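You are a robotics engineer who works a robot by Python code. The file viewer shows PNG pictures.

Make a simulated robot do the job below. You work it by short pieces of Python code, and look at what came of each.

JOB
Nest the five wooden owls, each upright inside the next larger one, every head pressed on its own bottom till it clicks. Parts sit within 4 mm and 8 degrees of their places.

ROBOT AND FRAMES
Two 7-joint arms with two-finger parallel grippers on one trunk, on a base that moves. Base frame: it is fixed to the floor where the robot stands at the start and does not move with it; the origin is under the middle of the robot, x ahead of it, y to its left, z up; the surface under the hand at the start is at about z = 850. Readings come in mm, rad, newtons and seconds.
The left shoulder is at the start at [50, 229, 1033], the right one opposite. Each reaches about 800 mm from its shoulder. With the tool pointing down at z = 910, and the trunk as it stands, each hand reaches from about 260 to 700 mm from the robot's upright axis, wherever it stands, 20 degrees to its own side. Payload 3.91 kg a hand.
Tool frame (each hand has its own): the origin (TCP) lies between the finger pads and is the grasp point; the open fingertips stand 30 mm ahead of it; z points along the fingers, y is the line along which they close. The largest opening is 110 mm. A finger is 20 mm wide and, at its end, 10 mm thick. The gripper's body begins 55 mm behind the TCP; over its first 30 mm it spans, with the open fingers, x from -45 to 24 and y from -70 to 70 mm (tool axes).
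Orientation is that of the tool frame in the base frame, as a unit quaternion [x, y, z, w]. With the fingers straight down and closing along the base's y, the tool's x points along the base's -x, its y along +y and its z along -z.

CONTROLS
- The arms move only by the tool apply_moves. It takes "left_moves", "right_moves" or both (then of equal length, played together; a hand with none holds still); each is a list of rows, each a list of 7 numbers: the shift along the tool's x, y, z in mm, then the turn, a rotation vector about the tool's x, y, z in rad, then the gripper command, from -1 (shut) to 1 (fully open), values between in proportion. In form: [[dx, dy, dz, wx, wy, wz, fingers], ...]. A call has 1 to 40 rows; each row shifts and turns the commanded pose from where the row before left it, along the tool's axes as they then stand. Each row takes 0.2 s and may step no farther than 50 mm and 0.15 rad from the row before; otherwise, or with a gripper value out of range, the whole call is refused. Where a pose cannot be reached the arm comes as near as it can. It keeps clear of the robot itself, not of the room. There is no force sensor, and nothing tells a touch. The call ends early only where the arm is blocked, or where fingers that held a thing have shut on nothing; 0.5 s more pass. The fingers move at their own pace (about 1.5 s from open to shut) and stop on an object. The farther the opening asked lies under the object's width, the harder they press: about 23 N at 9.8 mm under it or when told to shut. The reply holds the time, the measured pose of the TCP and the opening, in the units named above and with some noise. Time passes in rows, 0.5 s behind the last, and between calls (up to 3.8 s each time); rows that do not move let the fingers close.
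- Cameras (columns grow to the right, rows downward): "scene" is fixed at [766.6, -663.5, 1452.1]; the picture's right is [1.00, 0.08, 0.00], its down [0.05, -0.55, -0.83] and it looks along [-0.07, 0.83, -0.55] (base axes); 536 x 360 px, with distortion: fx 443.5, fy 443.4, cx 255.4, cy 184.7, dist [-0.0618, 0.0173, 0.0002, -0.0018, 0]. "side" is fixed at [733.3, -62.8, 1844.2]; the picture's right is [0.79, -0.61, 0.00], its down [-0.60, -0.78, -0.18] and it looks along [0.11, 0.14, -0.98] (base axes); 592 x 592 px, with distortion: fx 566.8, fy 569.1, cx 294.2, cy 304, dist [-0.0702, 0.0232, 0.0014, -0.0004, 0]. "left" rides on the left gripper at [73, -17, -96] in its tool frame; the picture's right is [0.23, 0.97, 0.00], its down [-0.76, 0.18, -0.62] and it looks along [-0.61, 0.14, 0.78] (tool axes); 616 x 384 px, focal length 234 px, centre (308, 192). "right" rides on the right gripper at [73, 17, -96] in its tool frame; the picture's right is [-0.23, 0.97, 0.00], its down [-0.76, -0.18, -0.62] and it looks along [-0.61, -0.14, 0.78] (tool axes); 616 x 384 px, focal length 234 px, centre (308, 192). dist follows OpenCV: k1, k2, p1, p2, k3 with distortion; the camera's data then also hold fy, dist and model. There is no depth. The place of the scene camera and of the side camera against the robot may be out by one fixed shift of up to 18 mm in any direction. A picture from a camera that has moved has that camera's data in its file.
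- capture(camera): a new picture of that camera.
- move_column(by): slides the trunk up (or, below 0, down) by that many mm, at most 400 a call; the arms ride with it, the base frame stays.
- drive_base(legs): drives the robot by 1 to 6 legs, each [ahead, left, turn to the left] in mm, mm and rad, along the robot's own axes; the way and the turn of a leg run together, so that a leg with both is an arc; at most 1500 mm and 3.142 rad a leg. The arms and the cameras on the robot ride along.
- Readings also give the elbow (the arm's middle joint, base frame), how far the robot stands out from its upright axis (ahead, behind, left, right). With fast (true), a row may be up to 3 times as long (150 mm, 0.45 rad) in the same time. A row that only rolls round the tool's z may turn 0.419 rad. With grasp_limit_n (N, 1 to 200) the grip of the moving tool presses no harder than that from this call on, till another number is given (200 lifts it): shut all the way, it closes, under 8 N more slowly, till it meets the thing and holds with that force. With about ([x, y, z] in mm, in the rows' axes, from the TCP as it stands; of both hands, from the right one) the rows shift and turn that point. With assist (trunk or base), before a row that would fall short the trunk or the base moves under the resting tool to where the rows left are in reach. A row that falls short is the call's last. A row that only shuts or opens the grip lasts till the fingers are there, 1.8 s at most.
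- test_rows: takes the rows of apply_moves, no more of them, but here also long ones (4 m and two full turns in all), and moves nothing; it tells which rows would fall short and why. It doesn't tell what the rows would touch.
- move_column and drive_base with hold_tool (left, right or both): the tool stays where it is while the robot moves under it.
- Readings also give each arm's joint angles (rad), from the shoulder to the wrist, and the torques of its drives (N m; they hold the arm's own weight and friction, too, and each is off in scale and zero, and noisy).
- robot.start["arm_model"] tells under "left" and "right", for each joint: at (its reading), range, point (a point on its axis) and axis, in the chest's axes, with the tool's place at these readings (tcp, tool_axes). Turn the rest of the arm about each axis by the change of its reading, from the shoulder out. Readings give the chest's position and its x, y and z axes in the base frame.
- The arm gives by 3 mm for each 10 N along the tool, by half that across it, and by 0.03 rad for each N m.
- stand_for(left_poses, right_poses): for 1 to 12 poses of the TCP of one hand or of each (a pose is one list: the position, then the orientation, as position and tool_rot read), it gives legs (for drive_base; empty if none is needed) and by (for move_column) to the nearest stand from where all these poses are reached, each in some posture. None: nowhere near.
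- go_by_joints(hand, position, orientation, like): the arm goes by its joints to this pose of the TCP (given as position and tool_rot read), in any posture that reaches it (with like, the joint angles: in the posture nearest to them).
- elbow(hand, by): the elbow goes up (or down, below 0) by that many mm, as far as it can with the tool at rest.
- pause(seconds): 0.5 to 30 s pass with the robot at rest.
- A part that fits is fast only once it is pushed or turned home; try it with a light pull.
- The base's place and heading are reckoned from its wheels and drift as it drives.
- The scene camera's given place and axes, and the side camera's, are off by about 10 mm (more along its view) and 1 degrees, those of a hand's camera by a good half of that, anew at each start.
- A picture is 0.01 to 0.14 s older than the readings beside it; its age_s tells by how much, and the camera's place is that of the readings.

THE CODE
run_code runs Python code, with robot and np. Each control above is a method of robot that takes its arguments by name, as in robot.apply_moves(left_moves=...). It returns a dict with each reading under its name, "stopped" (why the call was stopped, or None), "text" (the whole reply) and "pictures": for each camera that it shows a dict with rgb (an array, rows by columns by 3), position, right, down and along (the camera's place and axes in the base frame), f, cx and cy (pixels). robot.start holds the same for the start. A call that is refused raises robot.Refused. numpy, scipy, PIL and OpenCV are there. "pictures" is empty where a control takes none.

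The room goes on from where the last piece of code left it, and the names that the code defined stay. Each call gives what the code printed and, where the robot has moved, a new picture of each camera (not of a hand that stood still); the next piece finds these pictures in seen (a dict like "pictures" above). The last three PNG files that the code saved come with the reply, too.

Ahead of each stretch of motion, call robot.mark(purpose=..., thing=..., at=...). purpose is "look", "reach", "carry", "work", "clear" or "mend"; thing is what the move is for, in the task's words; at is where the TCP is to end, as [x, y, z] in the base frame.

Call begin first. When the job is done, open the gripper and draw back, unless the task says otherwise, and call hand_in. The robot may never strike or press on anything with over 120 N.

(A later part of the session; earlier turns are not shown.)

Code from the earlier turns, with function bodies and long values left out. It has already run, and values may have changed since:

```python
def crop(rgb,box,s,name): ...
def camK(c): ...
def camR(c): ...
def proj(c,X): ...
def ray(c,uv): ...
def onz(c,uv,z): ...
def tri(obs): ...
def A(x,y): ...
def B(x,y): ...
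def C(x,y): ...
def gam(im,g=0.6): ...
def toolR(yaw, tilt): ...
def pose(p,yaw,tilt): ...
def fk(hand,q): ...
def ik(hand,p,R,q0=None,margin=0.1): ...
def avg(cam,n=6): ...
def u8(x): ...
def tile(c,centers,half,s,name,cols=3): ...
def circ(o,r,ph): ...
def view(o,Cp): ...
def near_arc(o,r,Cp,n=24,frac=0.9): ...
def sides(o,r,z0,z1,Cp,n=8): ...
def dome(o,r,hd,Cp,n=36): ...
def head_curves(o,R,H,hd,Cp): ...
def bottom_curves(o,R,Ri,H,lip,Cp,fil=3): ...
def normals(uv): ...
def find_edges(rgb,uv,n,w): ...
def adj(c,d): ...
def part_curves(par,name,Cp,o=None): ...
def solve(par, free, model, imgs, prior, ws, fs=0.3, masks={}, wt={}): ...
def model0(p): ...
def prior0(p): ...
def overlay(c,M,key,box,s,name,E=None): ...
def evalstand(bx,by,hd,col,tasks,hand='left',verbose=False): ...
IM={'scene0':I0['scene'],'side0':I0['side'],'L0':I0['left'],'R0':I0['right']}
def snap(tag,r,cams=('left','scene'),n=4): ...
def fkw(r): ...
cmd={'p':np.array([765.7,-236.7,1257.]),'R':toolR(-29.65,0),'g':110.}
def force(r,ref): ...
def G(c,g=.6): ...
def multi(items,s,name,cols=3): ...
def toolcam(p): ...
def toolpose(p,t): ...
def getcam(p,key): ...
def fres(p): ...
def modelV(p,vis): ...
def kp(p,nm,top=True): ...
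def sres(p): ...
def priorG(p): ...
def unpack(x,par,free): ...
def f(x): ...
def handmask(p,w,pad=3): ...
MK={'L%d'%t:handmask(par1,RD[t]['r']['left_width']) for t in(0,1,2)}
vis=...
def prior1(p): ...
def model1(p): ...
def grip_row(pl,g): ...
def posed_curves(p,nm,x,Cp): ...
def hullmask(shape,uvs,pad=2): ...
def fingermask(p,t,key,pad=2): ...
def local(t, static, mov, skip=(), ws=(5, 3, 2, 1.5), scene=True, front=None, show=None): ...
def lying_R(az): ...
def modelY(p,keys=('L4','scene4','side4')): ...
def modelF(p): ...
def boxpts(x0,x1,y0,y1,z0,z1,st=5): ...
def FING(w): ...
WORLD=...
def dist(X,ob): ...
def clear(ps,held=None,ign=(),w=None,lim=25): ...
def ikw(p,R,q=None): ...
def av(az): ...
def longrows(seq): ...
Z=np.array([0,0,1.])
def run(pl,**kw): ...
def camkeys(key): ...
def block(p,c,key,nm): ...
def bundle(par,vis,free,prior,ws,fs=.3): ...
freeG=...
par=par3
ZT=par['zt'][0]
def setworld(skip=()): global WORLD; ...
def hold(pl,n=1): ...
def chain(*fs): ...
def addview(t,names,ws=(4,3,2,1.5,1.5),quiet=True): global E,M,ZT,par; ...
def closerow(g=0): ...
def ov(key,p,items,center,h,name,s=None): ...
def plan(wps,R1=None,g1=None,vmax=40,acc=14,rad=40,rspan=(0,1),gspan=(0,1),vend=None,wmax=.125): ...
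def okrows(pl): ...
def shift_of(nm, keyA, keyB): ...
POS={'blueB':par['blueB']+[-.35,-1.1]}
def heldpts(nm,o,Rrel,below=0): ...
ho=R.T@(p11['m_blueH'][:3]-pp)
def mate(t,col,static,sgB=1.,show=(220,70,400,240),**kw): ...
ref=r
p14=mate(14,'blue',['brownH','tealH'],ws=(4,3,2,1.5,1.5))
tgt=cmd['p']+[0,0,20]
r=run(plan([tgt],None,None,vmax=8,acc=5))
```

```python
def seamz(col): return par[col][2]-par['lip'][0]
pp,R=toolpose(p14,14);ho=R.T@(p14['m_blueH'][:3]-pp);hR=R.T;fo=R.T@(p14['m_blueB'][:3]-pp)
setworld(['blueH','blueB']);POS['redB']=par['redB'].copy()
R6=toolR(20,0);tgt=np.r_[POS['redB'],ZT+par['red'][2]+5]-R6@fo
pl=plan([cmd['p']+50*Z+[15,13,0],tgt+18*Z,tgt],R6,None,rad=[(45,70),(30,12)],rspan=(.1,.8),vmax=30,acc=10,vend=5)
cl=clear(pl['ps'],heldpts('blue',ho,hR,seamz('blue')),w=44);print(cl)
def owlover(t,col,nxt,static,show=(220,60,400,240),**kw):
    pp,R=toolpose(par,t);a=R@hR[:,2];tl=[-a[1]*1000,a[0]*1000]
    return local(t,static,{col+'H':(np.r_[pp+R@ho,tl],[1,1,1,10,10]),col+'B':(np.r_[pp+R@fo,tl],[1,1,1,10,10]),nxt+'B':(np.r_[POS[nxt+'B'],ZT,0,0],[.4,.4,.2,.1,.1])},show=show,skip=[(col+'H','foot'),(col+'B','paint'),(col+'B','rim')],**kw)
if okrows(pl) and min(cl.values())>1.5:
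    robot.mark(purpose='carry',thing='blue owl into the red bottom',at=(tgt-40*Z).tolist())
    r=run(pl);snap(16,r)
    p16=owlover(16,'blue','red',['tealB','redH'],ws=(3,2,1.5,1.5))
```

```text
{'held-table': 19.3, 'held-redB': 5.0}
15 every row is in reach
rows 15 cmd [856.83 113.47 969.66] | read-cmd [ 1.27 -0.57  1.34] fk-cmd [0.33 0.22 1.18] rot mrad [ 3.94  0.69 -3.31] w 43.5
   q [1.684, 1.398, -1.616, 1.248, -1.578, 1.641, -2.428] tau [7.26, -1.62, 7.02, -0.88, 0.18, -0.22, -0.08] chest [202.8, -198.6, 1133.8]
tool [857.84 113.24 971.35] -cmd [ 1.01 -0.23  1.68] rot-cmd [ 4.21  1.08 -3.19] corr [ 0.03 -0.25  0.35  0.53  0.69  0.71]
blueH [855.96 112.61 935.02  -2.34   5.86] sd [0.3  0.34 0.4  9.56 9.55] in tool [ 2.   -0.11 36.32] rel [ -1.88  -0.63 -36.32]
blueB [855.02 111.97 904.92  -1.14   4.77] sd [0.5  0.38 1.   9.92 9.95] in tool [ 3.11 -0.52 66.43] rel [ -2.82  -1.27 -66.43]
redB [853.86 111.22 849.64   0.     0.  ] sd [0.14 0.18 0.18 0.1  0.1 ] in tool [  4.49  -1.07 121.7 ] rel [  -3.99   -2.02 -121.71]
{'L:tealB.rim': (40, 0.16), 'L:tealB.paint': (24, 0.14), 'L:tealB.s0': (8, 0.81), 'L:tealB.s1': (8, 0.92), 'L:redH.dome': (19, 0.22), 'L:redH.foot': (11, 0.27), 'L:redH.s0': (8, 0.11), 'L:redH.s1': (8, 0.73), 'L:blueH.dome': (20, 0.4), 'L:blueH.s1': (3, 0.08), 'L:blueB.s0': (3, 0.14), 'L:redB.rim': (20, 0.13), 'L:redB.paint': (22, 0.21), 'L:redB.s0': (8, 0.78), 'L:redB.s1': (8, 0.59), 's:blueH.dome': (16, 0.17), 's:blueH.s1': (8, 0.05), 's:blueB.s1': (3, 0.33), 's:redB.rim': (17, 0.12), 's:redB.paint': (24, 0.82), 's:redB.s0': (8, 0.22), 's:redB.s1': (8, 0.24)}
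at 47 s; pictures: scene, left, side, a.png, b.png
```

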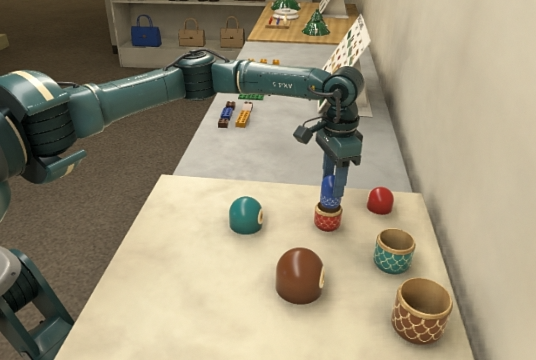

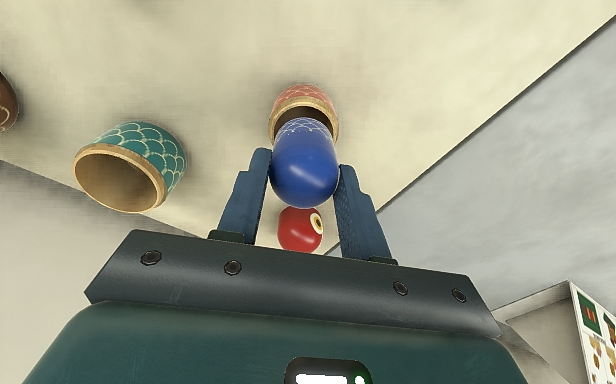

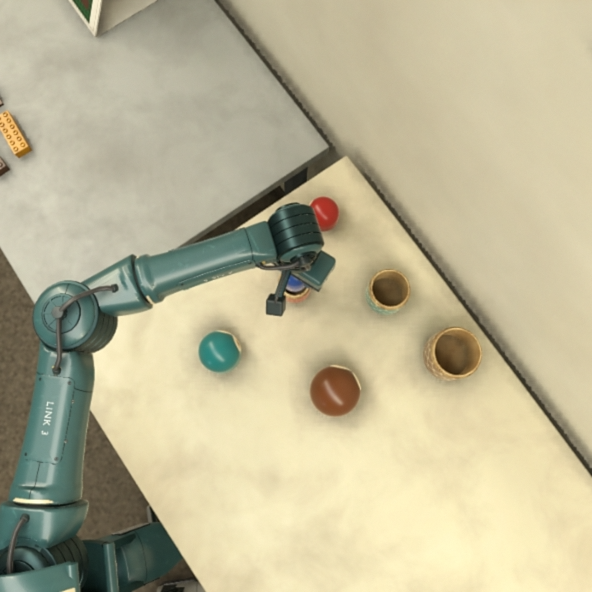

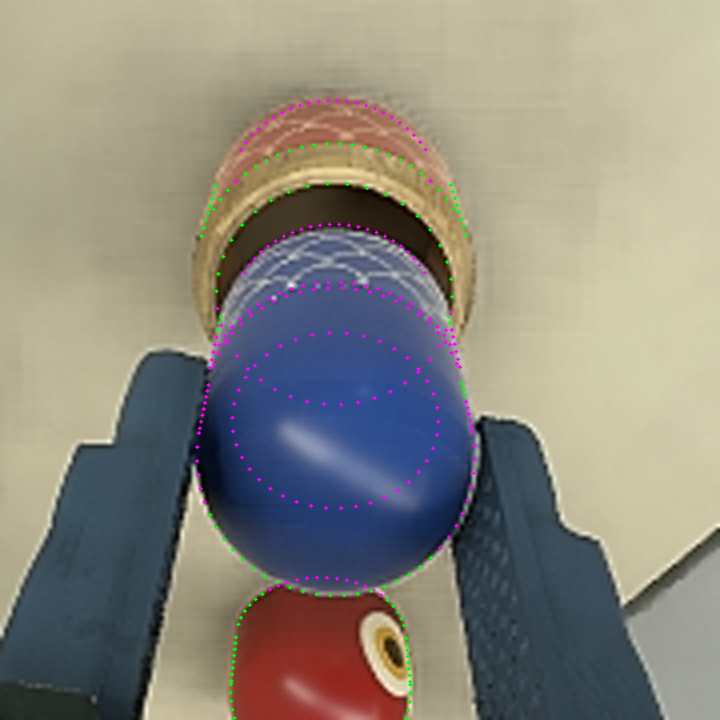

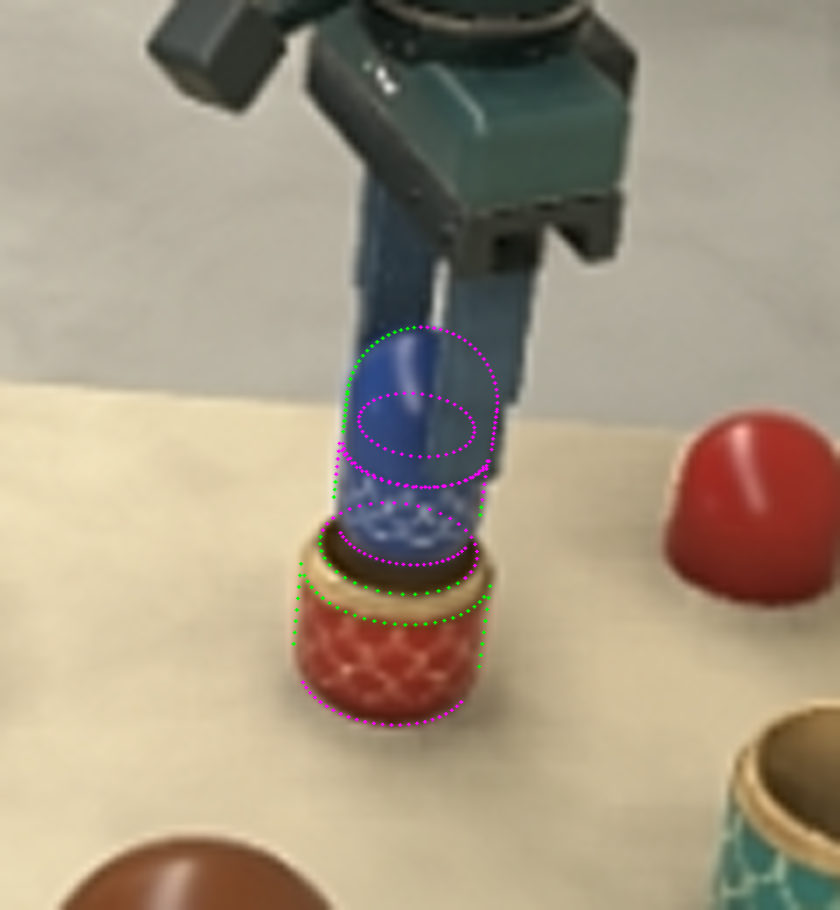

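```python
ref=r
d=np.array([-1.1,-.8,0]);tgt=cmd['p']+d-41.5*Z
robot.mark(purpose='carry',thing='blue owl into the red bottom',at=tgt.tolist())
r=run(plan([cmd['p']+d-4*Z,tgt],None,None,rad=2,vmax=9,acc=5));Fz=force(r,ref);print('F',Fz)
if Fz[2]<5 and not r['stopped']:
    robot.mark(purpose='clear',thing='blue owl',at=tgt.tolist())
    r=run(closerow(50))
snap(17,r)
p17=local(17,['tealB','redH'],{'blueH':(np.r_[POS['redB'],ZT+6+seamz('blue'),0,0],[2,2,3,10,10]),'redB':(np.r_[POS['redB'],ZT,0,0],[2,2,.2,.1,.1])},show=(220,60,400,240),skip=[('blueH','foot'),('blueH','s0'),('blueH','s1')],ws=(3,2,1.5,1.5))
```

```text
rows 7 cmd [855.73 112.67 928.16] | read-cmd [-0.53  0.93  0.04] fk-cmd [-1.37  0.93 -0.16] rot mrad [ 3.94  0.69 -3.31] w 43.5
   q [1.592, 1.408, -1.646, 1.265, -1.555, 1.524, -2.421] tau [7.71, -0.1, 7.41, -0.1, 0.07, -0.19, -0.03] chest [202.8, -198.6, 1133.8]
F [ 3.74 -1.07 -3.49]
rows 1 cmd [855.73 112.67 928.16] | read-cmd [0.57 0.93 0.14] fk-cmd [0.4  1.1  0.51] rot mrad [ 3.94  0.69 -3.31] w 50.0
   q [1.592, 1.405, -1.644, 1.258, -1.555, 1.522, -2.424] tau [8.03, -0.9, 7.16, -0.78, 0.05, -0.16, -0.03] chest [202.7, -198.7, 1133.8]
tool [856.47 112.95 928.91] -cmd [0.74 0.29 0.74] rot-cmd [ 4.04  1.26 -2.89] corr [ 0.16 -0.77  0.69 -0.55  0.52  1.39]
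blueH [853.38 112.04 886.2   -0.24  -0.  ] sd [0.42 0.34 0.51 9.95 9.96] in tool [ 3.23  0.01 42.71] rel [ -3.09  -0.92 -42.71]
redB [854.06 111.06 849.61  -0.    -0.  ] sd [0.17 0.22 0.2  0.1  0.1 ] in tool [ 2.93 -1.3  79.29] rel [ -2.42  -1.89 -79.29]
{'L:tealB.rim': (33, 0.17), 'L:tealB.paint': (23, 0.21), 'L:tealB.s0': (8, 0.4), 'L:tealB.s1': (6, 0.55), 'L:redH.foot': (24, 0.21), 'L:redH.s1': (4, 0.41), 'L:blueH.dome': (29, 0.12), 'L:redB.paint': (23, 0.16), 'L:redB.s0': (7, 0.63), 'L:redB.s1': (8, 0.88), 's:blueH.dome': (18, 0.48), 's:redB.s0': (4, 0.19), 's:redB.s1': (7, 0.16)}
at 49 s; pictures: scene, left, side, a.png, b.png
```

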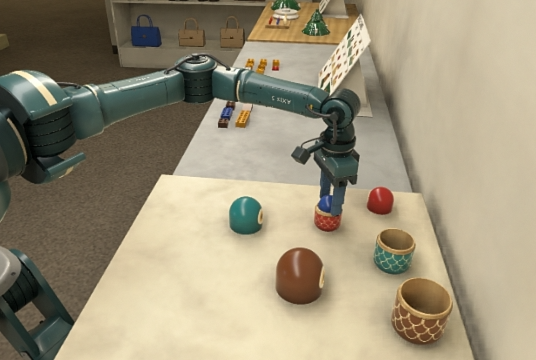

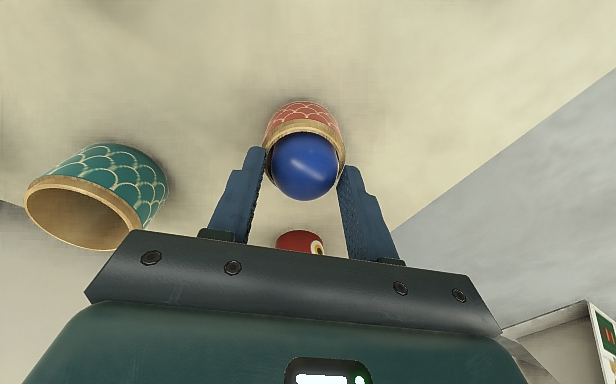

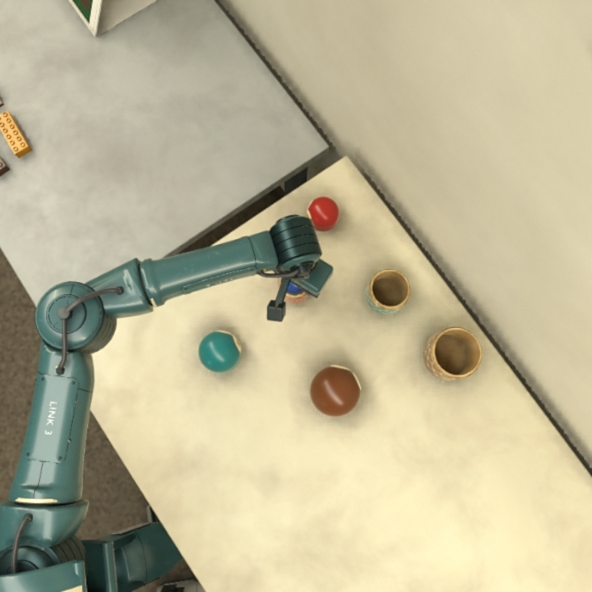

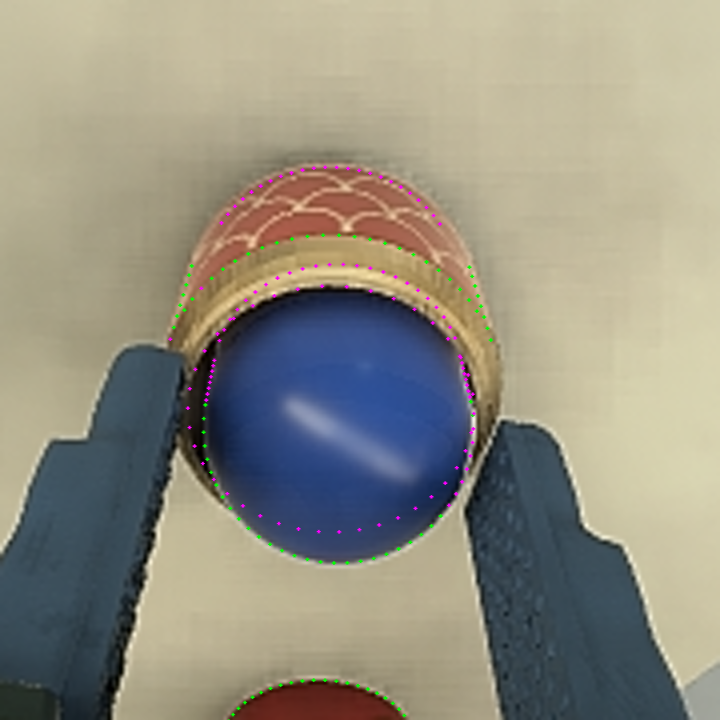

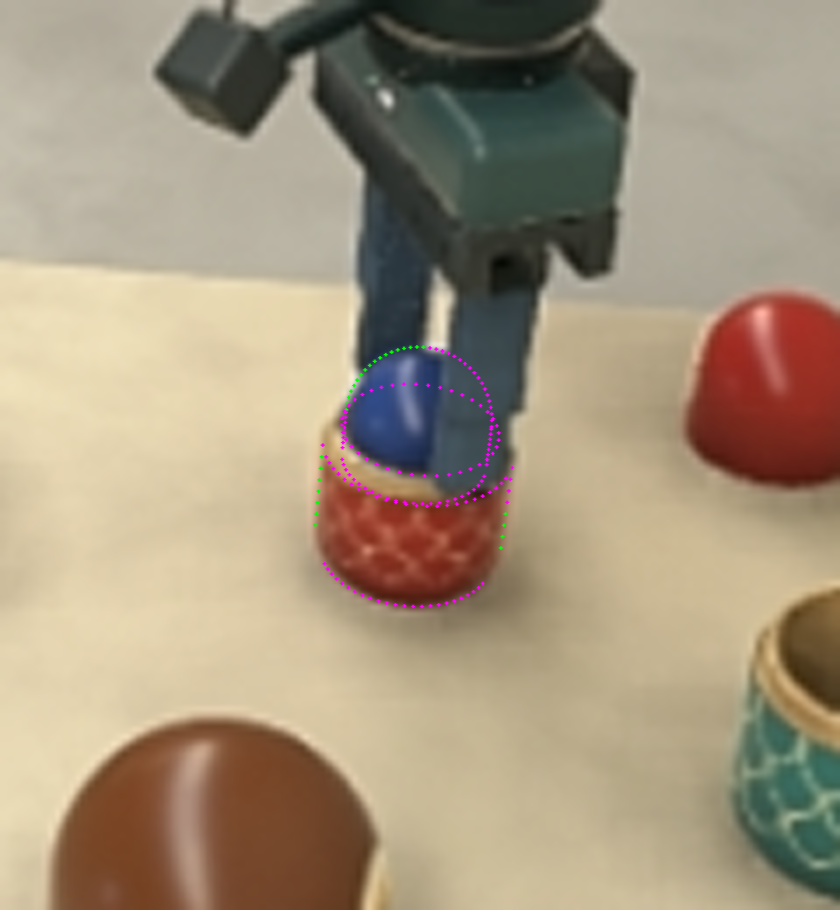

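```python
POS['redB']=np.array([854.0,111.3]);WORLD['inner']=(POS['redB'],21.8,73.6,True)
def grasp_pose(xy,yaw,tilt,hc,s):
    R=toolR(yaw,tilt);return np.r_[xy,ZT+hc-(R@[10,0,30])[2]]-s*av(yaw),R
g2,R7=grasp_pose(par['redH'],10,23,10,9.5)
hov=g2+36*Z-6*av(10)
pl=plan([cmd['p']+44*Z,hov+46*Z-30*av(20),hov],R7,76,rad=[(20,30),(45,40)],rspan=(.15,.9),gspan=(0,.6),vmax=28,acc=10,vend=7)
cl=clear(pl['ps']+[(g2,R7,72)]);print(cl,ikw(g2,R7))
print(robot.test_rows(left_moves=longrows([(cmd['p']+44*Z,cmd['R']),(hov,R7),(g2,R7),(g2+90*Z,R7),(grasp_pose(POS['redB'],10,23,100,9.5)),grasp_pose(POS['redB'],10,23,45,9.5),grasp_pose(par['tealB'],0,23,130,9.5),grasp_pose(par['tealB'],0,23,60,9.5)]))['text'])
if okrows(pl) and min(cl.values())>1.5:
    robot.mark(purpose='reach',thing='red head',at=g2.tolist())
    r=run(pl);snap(18,r,('left','scene','side'))
    p18=local(18,[],{'redH':(np.r_[par['redH'],ZT,0,0],[.5,.5,.3,.1,.1])})
```

```text
{'fing-table': 10.0, 'fing-redB': 4.5, 'fing-redH': 7.5, 'fing-inner': 3.2, 'cam-inner': 14.8} (array([ 1.33,  1.26, -1.46,  0.82, -1.65,  1.04, -2.86]), np.float64(0.0), 576, array([ 598.,  172., 1107.]))
every row is in reach
10 every row is in reach
rows 10 cmd [962.53 182.94 927.12] | read-cmd [ 1.17 -1.04  2.28] fk-cmd [ 1.23 -0.99 -0.56] rot mrad [-0.1  -0.86 -2.88] w 77.1
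   q [1.524, 1.304, -1.63, 0.892, -1.634, 1.096, -2.833] tau [8.34, 0.39, 6.24, -0.68, -0.1, -0.5, 0.01] chest [201.4, -198.6, 1135.7]
tool [964.85 182.19 927.68] -cmd [ 2.31 -0.75  0.57] rot-cmd [ 0.65 -2.31 -2.54] corr [ 0.89  0.37 -0.43  0.01 -0.46  0.01]
redH [977.69 185.34 849.74   0.     0.  ] sd [0.27 0.33 0.24 0.1  0.1 ] in tool [18.5   0.89 76.86] rel [ 12.84   3.15 -77.95]
{'L:redH.dome': (36, 0.11), 'L:redH.foot': (24, 0.13), 'L:redH.s0': (8, 0.26), 'L:redH.s1': (8, 0.78), 's:redH.dome': (12, 0.21), 's:redH.foot': (24, 0.09), 's:redH.s0': (6, 0.16), 's:redH.s1': (8, 0.64)}
at 52 s; pictures: scene, left, side, a.png, b.png
```

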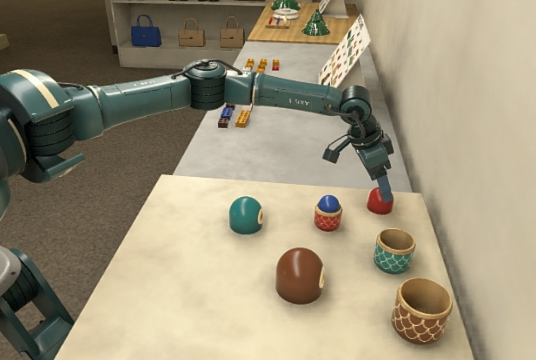

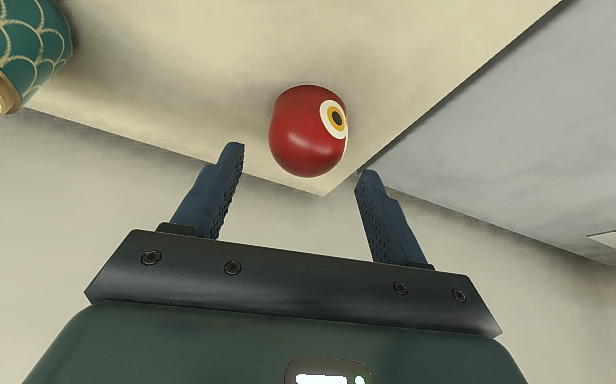

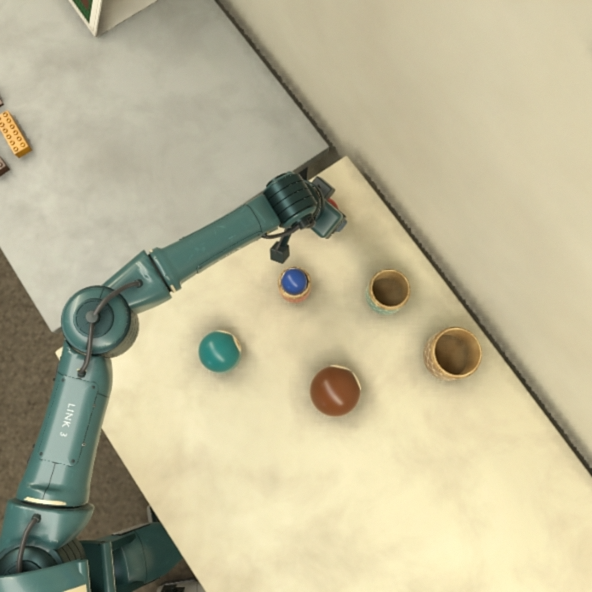

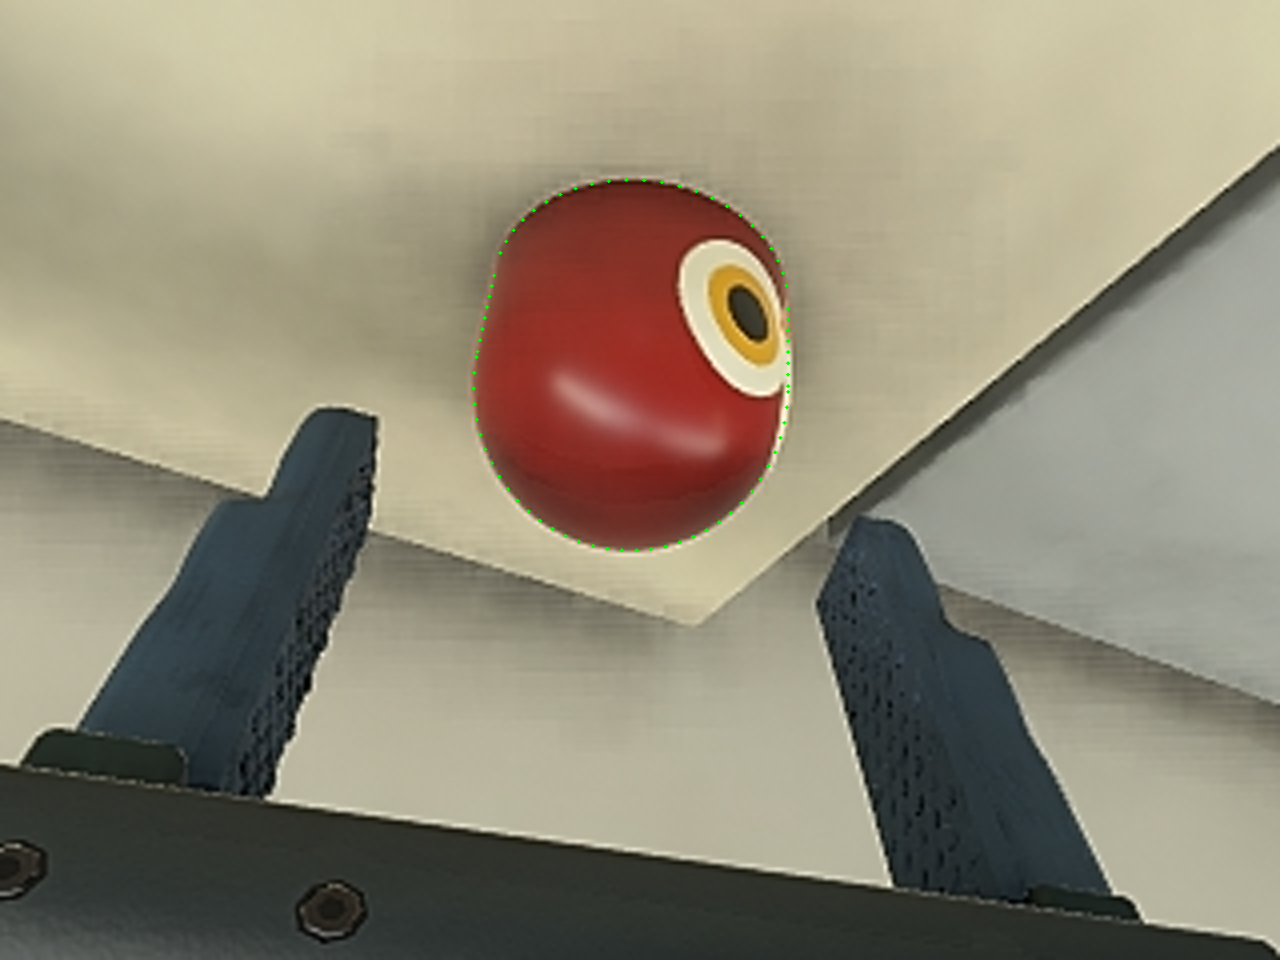

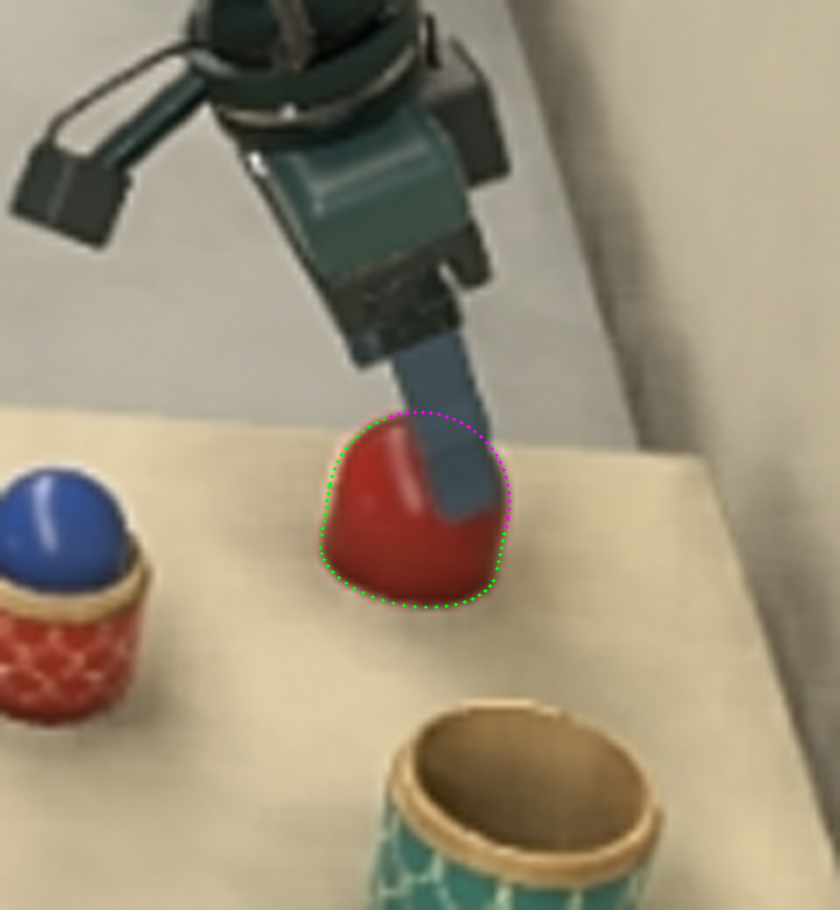

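```python
par['t16']=np.zeros(6);freeG.append('t16');MK['L16']=handmask(par,43.5);vis['L16']=['tealB']
par['t18']=p18['t18'];addview(18,['redH'],ws=(3,2,1.5,1.5))
off=(toolpose(par,18)[0]-cmd['p'])*.7
g2,R7=grasp_pose(par['redH'],10,23,9,9.5)
robot.mark(purpose='reach',thing='red head',at=g2.tolist())
r=run(grip_row(hold(plan([g2-off],None,68,vmax=18,acc=9,vend=7)),0));snap(19,r)
p19=local(19,[],{'redH':(np.r_[par['redH'],ZT,0,0],[3,3,.3,10,10])},show=(200,70,420,260))
```

```text
median res 0.15052173744504185
yellowH [767.68 147.56] +- [0.26 0.26]
blueB [653.67 -61.61] +- [0.21 0.22]
blueH [571.82 145.36] +- [0.26 0.3 ]
redB [853.6 111.7] +- [0.28 0.24]
redH [977.32 185.45] +- [0.38 0.37]
tealB [973.15  -0.13] +- [0.33 0.29]
tealH [679.32  98.01] +- [0.2  0.23]
brownB [ 989.58 -151.59] +- [0.39 0.36]
brownH [793.95 -76.43] +- [0.22 0.22]
zt [849.63] +- [0.37]
mount [  9.54  -1.7   -6.25 -13.95  10.79  -8.88] +- [0.23 0.2  0.39 0.7  1.02 0.95]
blue [21.74 16.85 37.65 36.98 21.79] +- [0.04 0.03 0.12 0.11 0.3 ]
red [28.47 23.52 49.   50.83 29.33] +- [0.08 0.07 0.18 0.21 0.5 ]
teal [35.49 30.62 60.75 65.1  35.56] +- [0.05 0.06 0.2  0.14 0.32]
brown [42.55 37.49 73.2  79.31 41.82] +- [0.06 0.07 0.3  0.15 0.31]
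yellow [14.93  0.   -0.   42.49 16.07] +- [0.05 1.   1.   0.18 0.56]
lip [7.42] +- [0.06]
t18 [ 0.29  0.43 -0.11  0.02 -0.38  0.04] +- [0.36 0.34 0.29 1.45 1.48 1.5 ]
tool-cmd [ 1.71 -0.7   0.89] [ 0.66 -2.23 -2.51]
rows 7 cmd [966.77 184.29 889.52] | read-cmd [ 0.13 -0.39  1.38] fk-cmd [-0.6  -0.42 -2.19] rot mrad [ 1.85 -0.69 -2.48] w 57.1
   q [1.422, 1.267, -1.637, 0.829, -1.574, 1.002, -2.857] tau [9.0, 1.46, 5.87, -1.41, -0.1, -0.56, -0.03] chest [201.4, -198.5, 1135.6]
tool [966.79 183.97 890.19] -cmd [ 0.02 -0.33  0.66] rot-cmd [ 1.65 -1.06 -3.28] corr [-0.06  0.12  0.64  0.11 -0.22  0.01]
redH [977.09 185.74 849.49  -4.75   7.25] sd [0.35 0.53 0.25 7.84 8.04] in tool [ 6.34 -0.07 41.54] rel [ 10.3    1.77 -40.7 ]
{'L:redH.dome': (24, 0.38), 'L:redH.foot': (24, 0.13), 'L:redH.s1': (3, 0.77), 's:redH.dome': (9, 0.15), 's:redH.foot': (12, 0.06), 's:redH.s0': (6, 0.13), 's:redH.s1': (7, 0.69)}
at 54 s; pictures: scene, left, side, a.png, b.png
```

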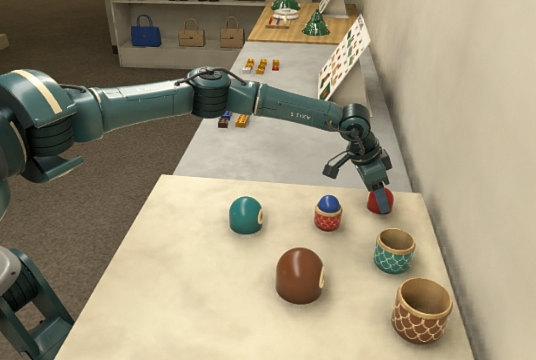

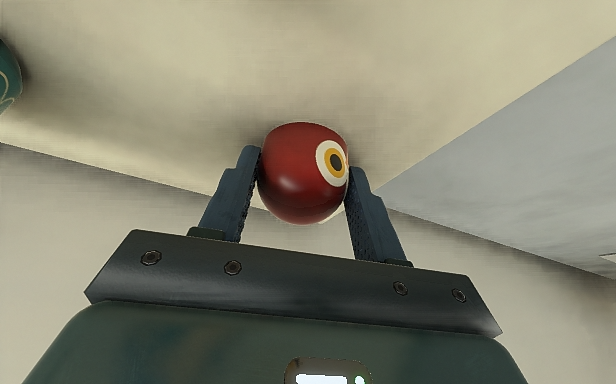

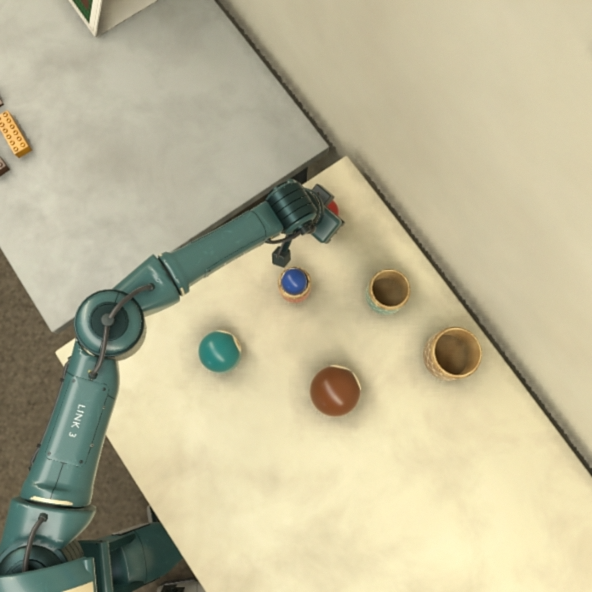

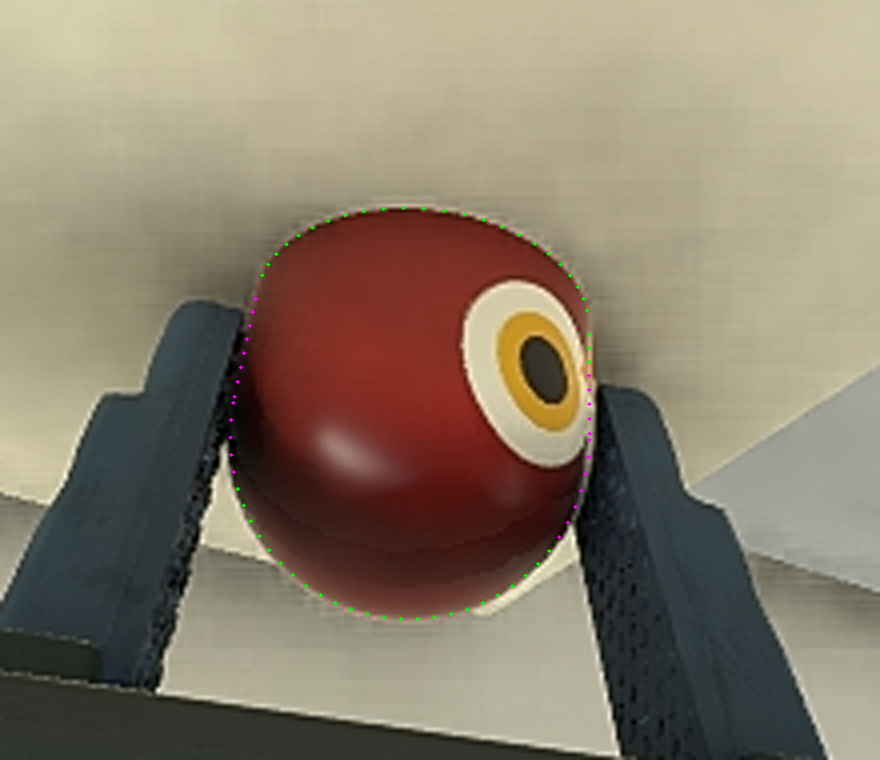

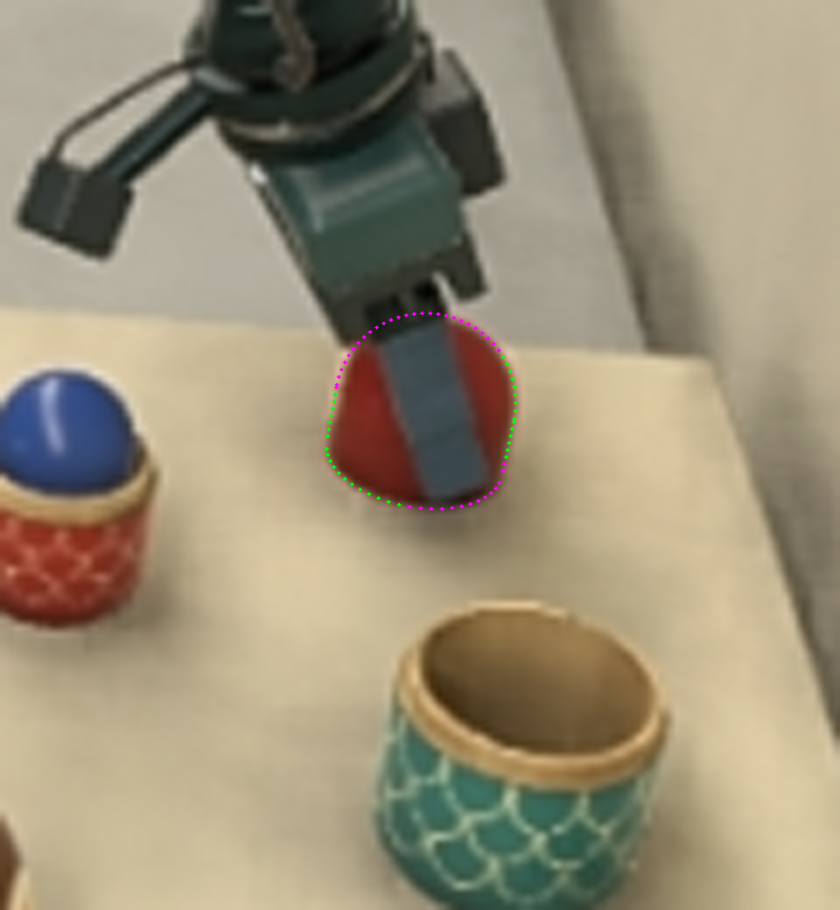

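```python
print(shift_of('redB','side0','side18'),shift_of('redB','scene0','scene18'))
POS['redB']=par['redB']+(shift_of('redB','side0','side18')+shift_of('redB','scene0','scene18'))/2
pp,R=toolpose(p19,19);ho=R.T@(p19['m_redH'][:3]-pp);hR=R.T
setworld(['blueH','blueB','redH']);WORLD['inner']=(POS['redB'],21.8,73.6,True)
R8=toolR(2,23);tgt=np.r_[POS['redB'],ZT+par['red'][2]+4]-R8@ho
pl=plan([cmd['p']+88*Z-[12,7,0],tgt+40*Z,tgt],R8,None,rad=[(60,50),(30,18)],rspan=(.3,.8),vmax=28,acc=10,vend=5)
cl=clear(pl['ps'],heldpts('red',ho,hR),w=57);print(cl)
if okrows(pl) and min(cl.values())>1.5:
    robot.mark(purpose='carry',thing='red head onto the red bottom',at=(tgt-11.4*Z).tolist())
    r=run(pl);snap(20,r);p20=mate(20,'red',['tealB'],sgB=.4,show=(210,60,410,250))
```

```text
[ 0.32 -0.18] [ 0.04 -0.01]
{'fing-table': 13.0, 'fing-redB': 13.2, 'fing-inner': 9.3, 'cam-inner': 17.2, 'held-table': 3.7, 'held-redB': 3.9, 'held-inner': 6.7}
13 every row is in reach
rows 13 cmd [843.39 111.31 943.33] | read-cmd [ 0.91  1.89 -0.93] fk-cmd [-0.11  1.36  2.16] rot mrad [ 3.07 -3.11  0.39] w 57.1
   q [1.546, 1.665, -1.587, 1.7, -1.812, 1.203, -2.505] tau [5.26, -0.48, 8.19, -0.47, -0.13, -0.6, -0.11] chest [200.0, -198.5, 1130.0]
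tool [844.95 112.1  943.22] -cmd [ 1.56  0.79 -0.11] rot-cmd [ 2.55 -3.2  -1.76] corr [ 0.53 -0.65 -0.32 -0.7  -0.64 -1.74]
redH [854.42 112.11 903.15   3.42 -28.74] sd [ 0.3   0.26  0.24  9.1  13.36] in tool [ 7.08 -0.4  40.56] rel [  9.47   0.01 -40.07]
redB [853.83 111.6  849.83   0.     0.  ] sd [0.2  0.23 0.17 0.1  0.1 ] in tool [28.63 -1.02 89.34] rel [  8.88  -0.5  -93.39]
{'L:tealB.rim': (33, 0.12), 'L:tealB.paint': (20, 0.24), 'L:tealB.s0': (8, 0.39), 'L:redH.dome': (24, 0.22), 'L:redH.foot': (24, 0.71), 'L:redH.s1': (3, 0.37), 'L:redB.paint': (24, 0.24), 'L:redB.s0': (8, 0.44), 'L:redB.s1': (8, 0.31), 's:redH.dome': (12, 0.22), 's:redH.foot': (13, 0.31), 's:redH.s0': (8, 0.14), 's:redH.s1': (8, 0.4), 's:redB.paint': (22, 0.61), 's:redB.s0': (7, 0.28), 's:redB.s1': (7, 0.17)}
at 57 s; pictures: scene, left, side, a.png, b.png
```

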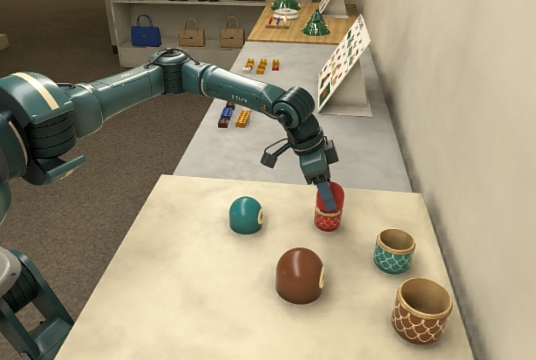

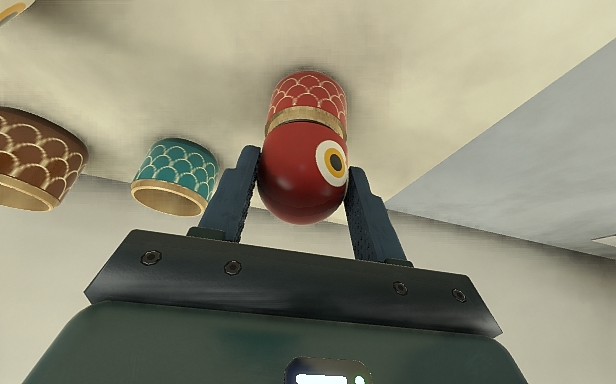

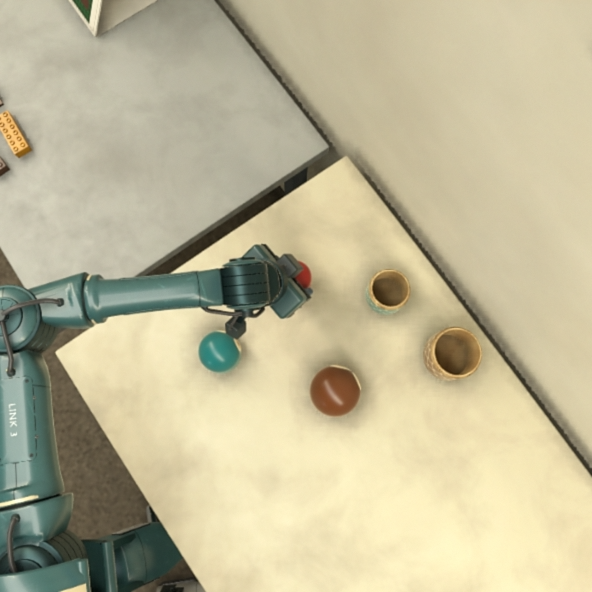

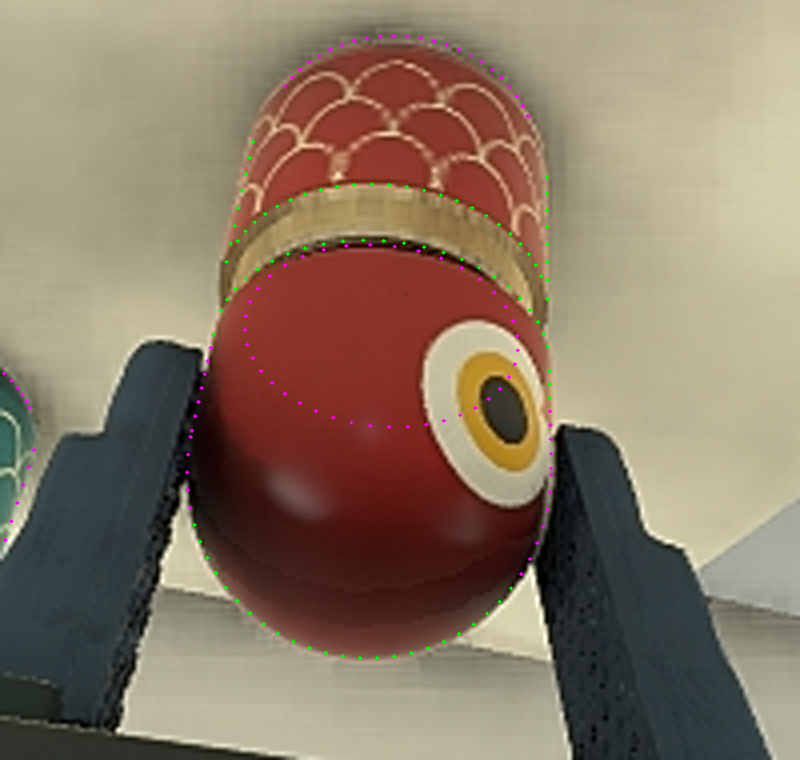

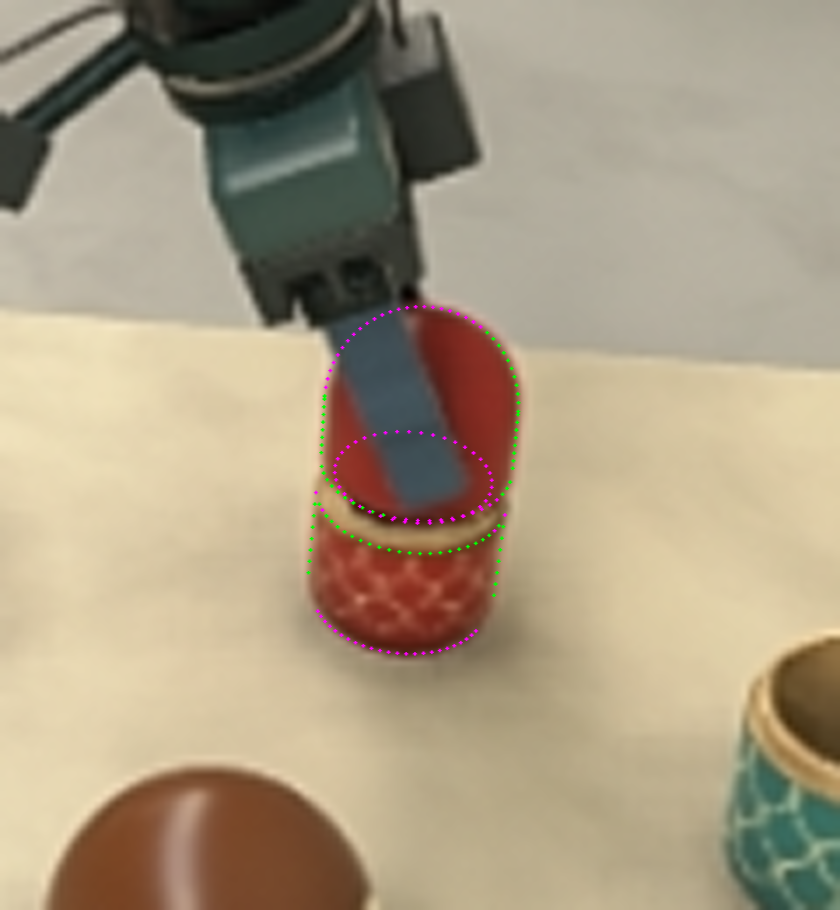

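```python
ref=r
d=np.array([-.6,-.4,0]);tgt=cmd['p']+d-8*Z
robot.mark(purpose='work',thing='press the red head on its bottom',at=(tgt-3.4*Z).tolist())
r=run(plan([cmd['p']+d-2*Z,tgt],None,None,rad=1,vmax=3,acc=3));snap(21,r);Fz=force(r,ref);print('F',Fz)
p21=mate(21,'red',['tealB'],show=(210,60,410,250),ws=(3,2,1.5,1.5))
gap=p21['m_redH'][2]-ZT-seamz('red');print('gap',gap)
if Fz[2]<4 and gap<4.8:
    ref=r
    r=run(hold(plan([cmd['p']-(gap+7)*Z],None,None,vmax=3,acc=3)));snap(22,r);print('F',force(r,ref))
    p22=mate(22,'red',['tealB'],show=(210,60,410,250),ws=(3,2,1.5,1.5))
    multi([(G(IM['L21'],.8),(305,135),60),(G(IM['L22'],.8),(305,135),60),(G(IM['scene21'],.8),(328,208),28),(G(IM['scene22'],.8),(328,208),28)],500,'c.png',2)
```

```text
rows 4 cmd [842.79 110.91 935.33] | read-cmd [-0.19  0.49  0.57] fk-cmd [-0.13  1.87  3.71] rot mrad [ 3.07 -3.11  0.39] w 57.1
   q [1.532, 1.667, -1.595, 1.703, -1.817, 1.18, -2.496] tau [5.2, -0.15, 7.9, -0.66, -0.26, -0.5, 0.01] chest [199.9, -198.6, 1130.0]
F [ 0.07 -0.65  0.29]
tool [842.78 111.74 937.  ] -cmd [-0.01  0.83  1.66] rot-cmd [ 3.06 -2.1  -0.4 ] corr [-0.35 -0.78 -0.07  0.44  0.64 -1.57]
redH [853.11 111.83 896.23  -9.36  16.3 ] sd [ 0.33  0.34  0.24 10.8  11.85] in tool [ 6.52 -0.39 41.54] rel [ 10.33   0.09 -40.76]
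redB [853.61 111.58 849.52  -0.    -0.  ] sd [0.25 0.28 0.18 0.1  0.1 ] in tool [24.41 -0.8  84.7 ] rel [ 10.83  -0.16 -87.48]
{'L:tealB.rim': (29, 0.1), 'L:tealB.paint': (19, 0.3), 'L:tealB.s0': (8, 0.49), 'L:redH.dome': (24, 0.49), 'L:redH.foot': (24, 0.16), 'L:redH.s1': (3, 0.36), 'L:redB.paint': (20, 0.23), 'L:redB.s0': (7, 0.39), 'L:redB.s1': (7, 0.49), 's:redH.dome': (13, 0.06), 's:redH.foot': (12, 0.29), 's:redH.s0': (8, 0.1), 's:redH.s1': (8, 0.35), 's:redB.s0': (5, 0.15), 's:redB.s1': (5, 0.3)}
gap 5.028024682668395
at 58 s; pictures: scene, left, side, a.png, b.png
```

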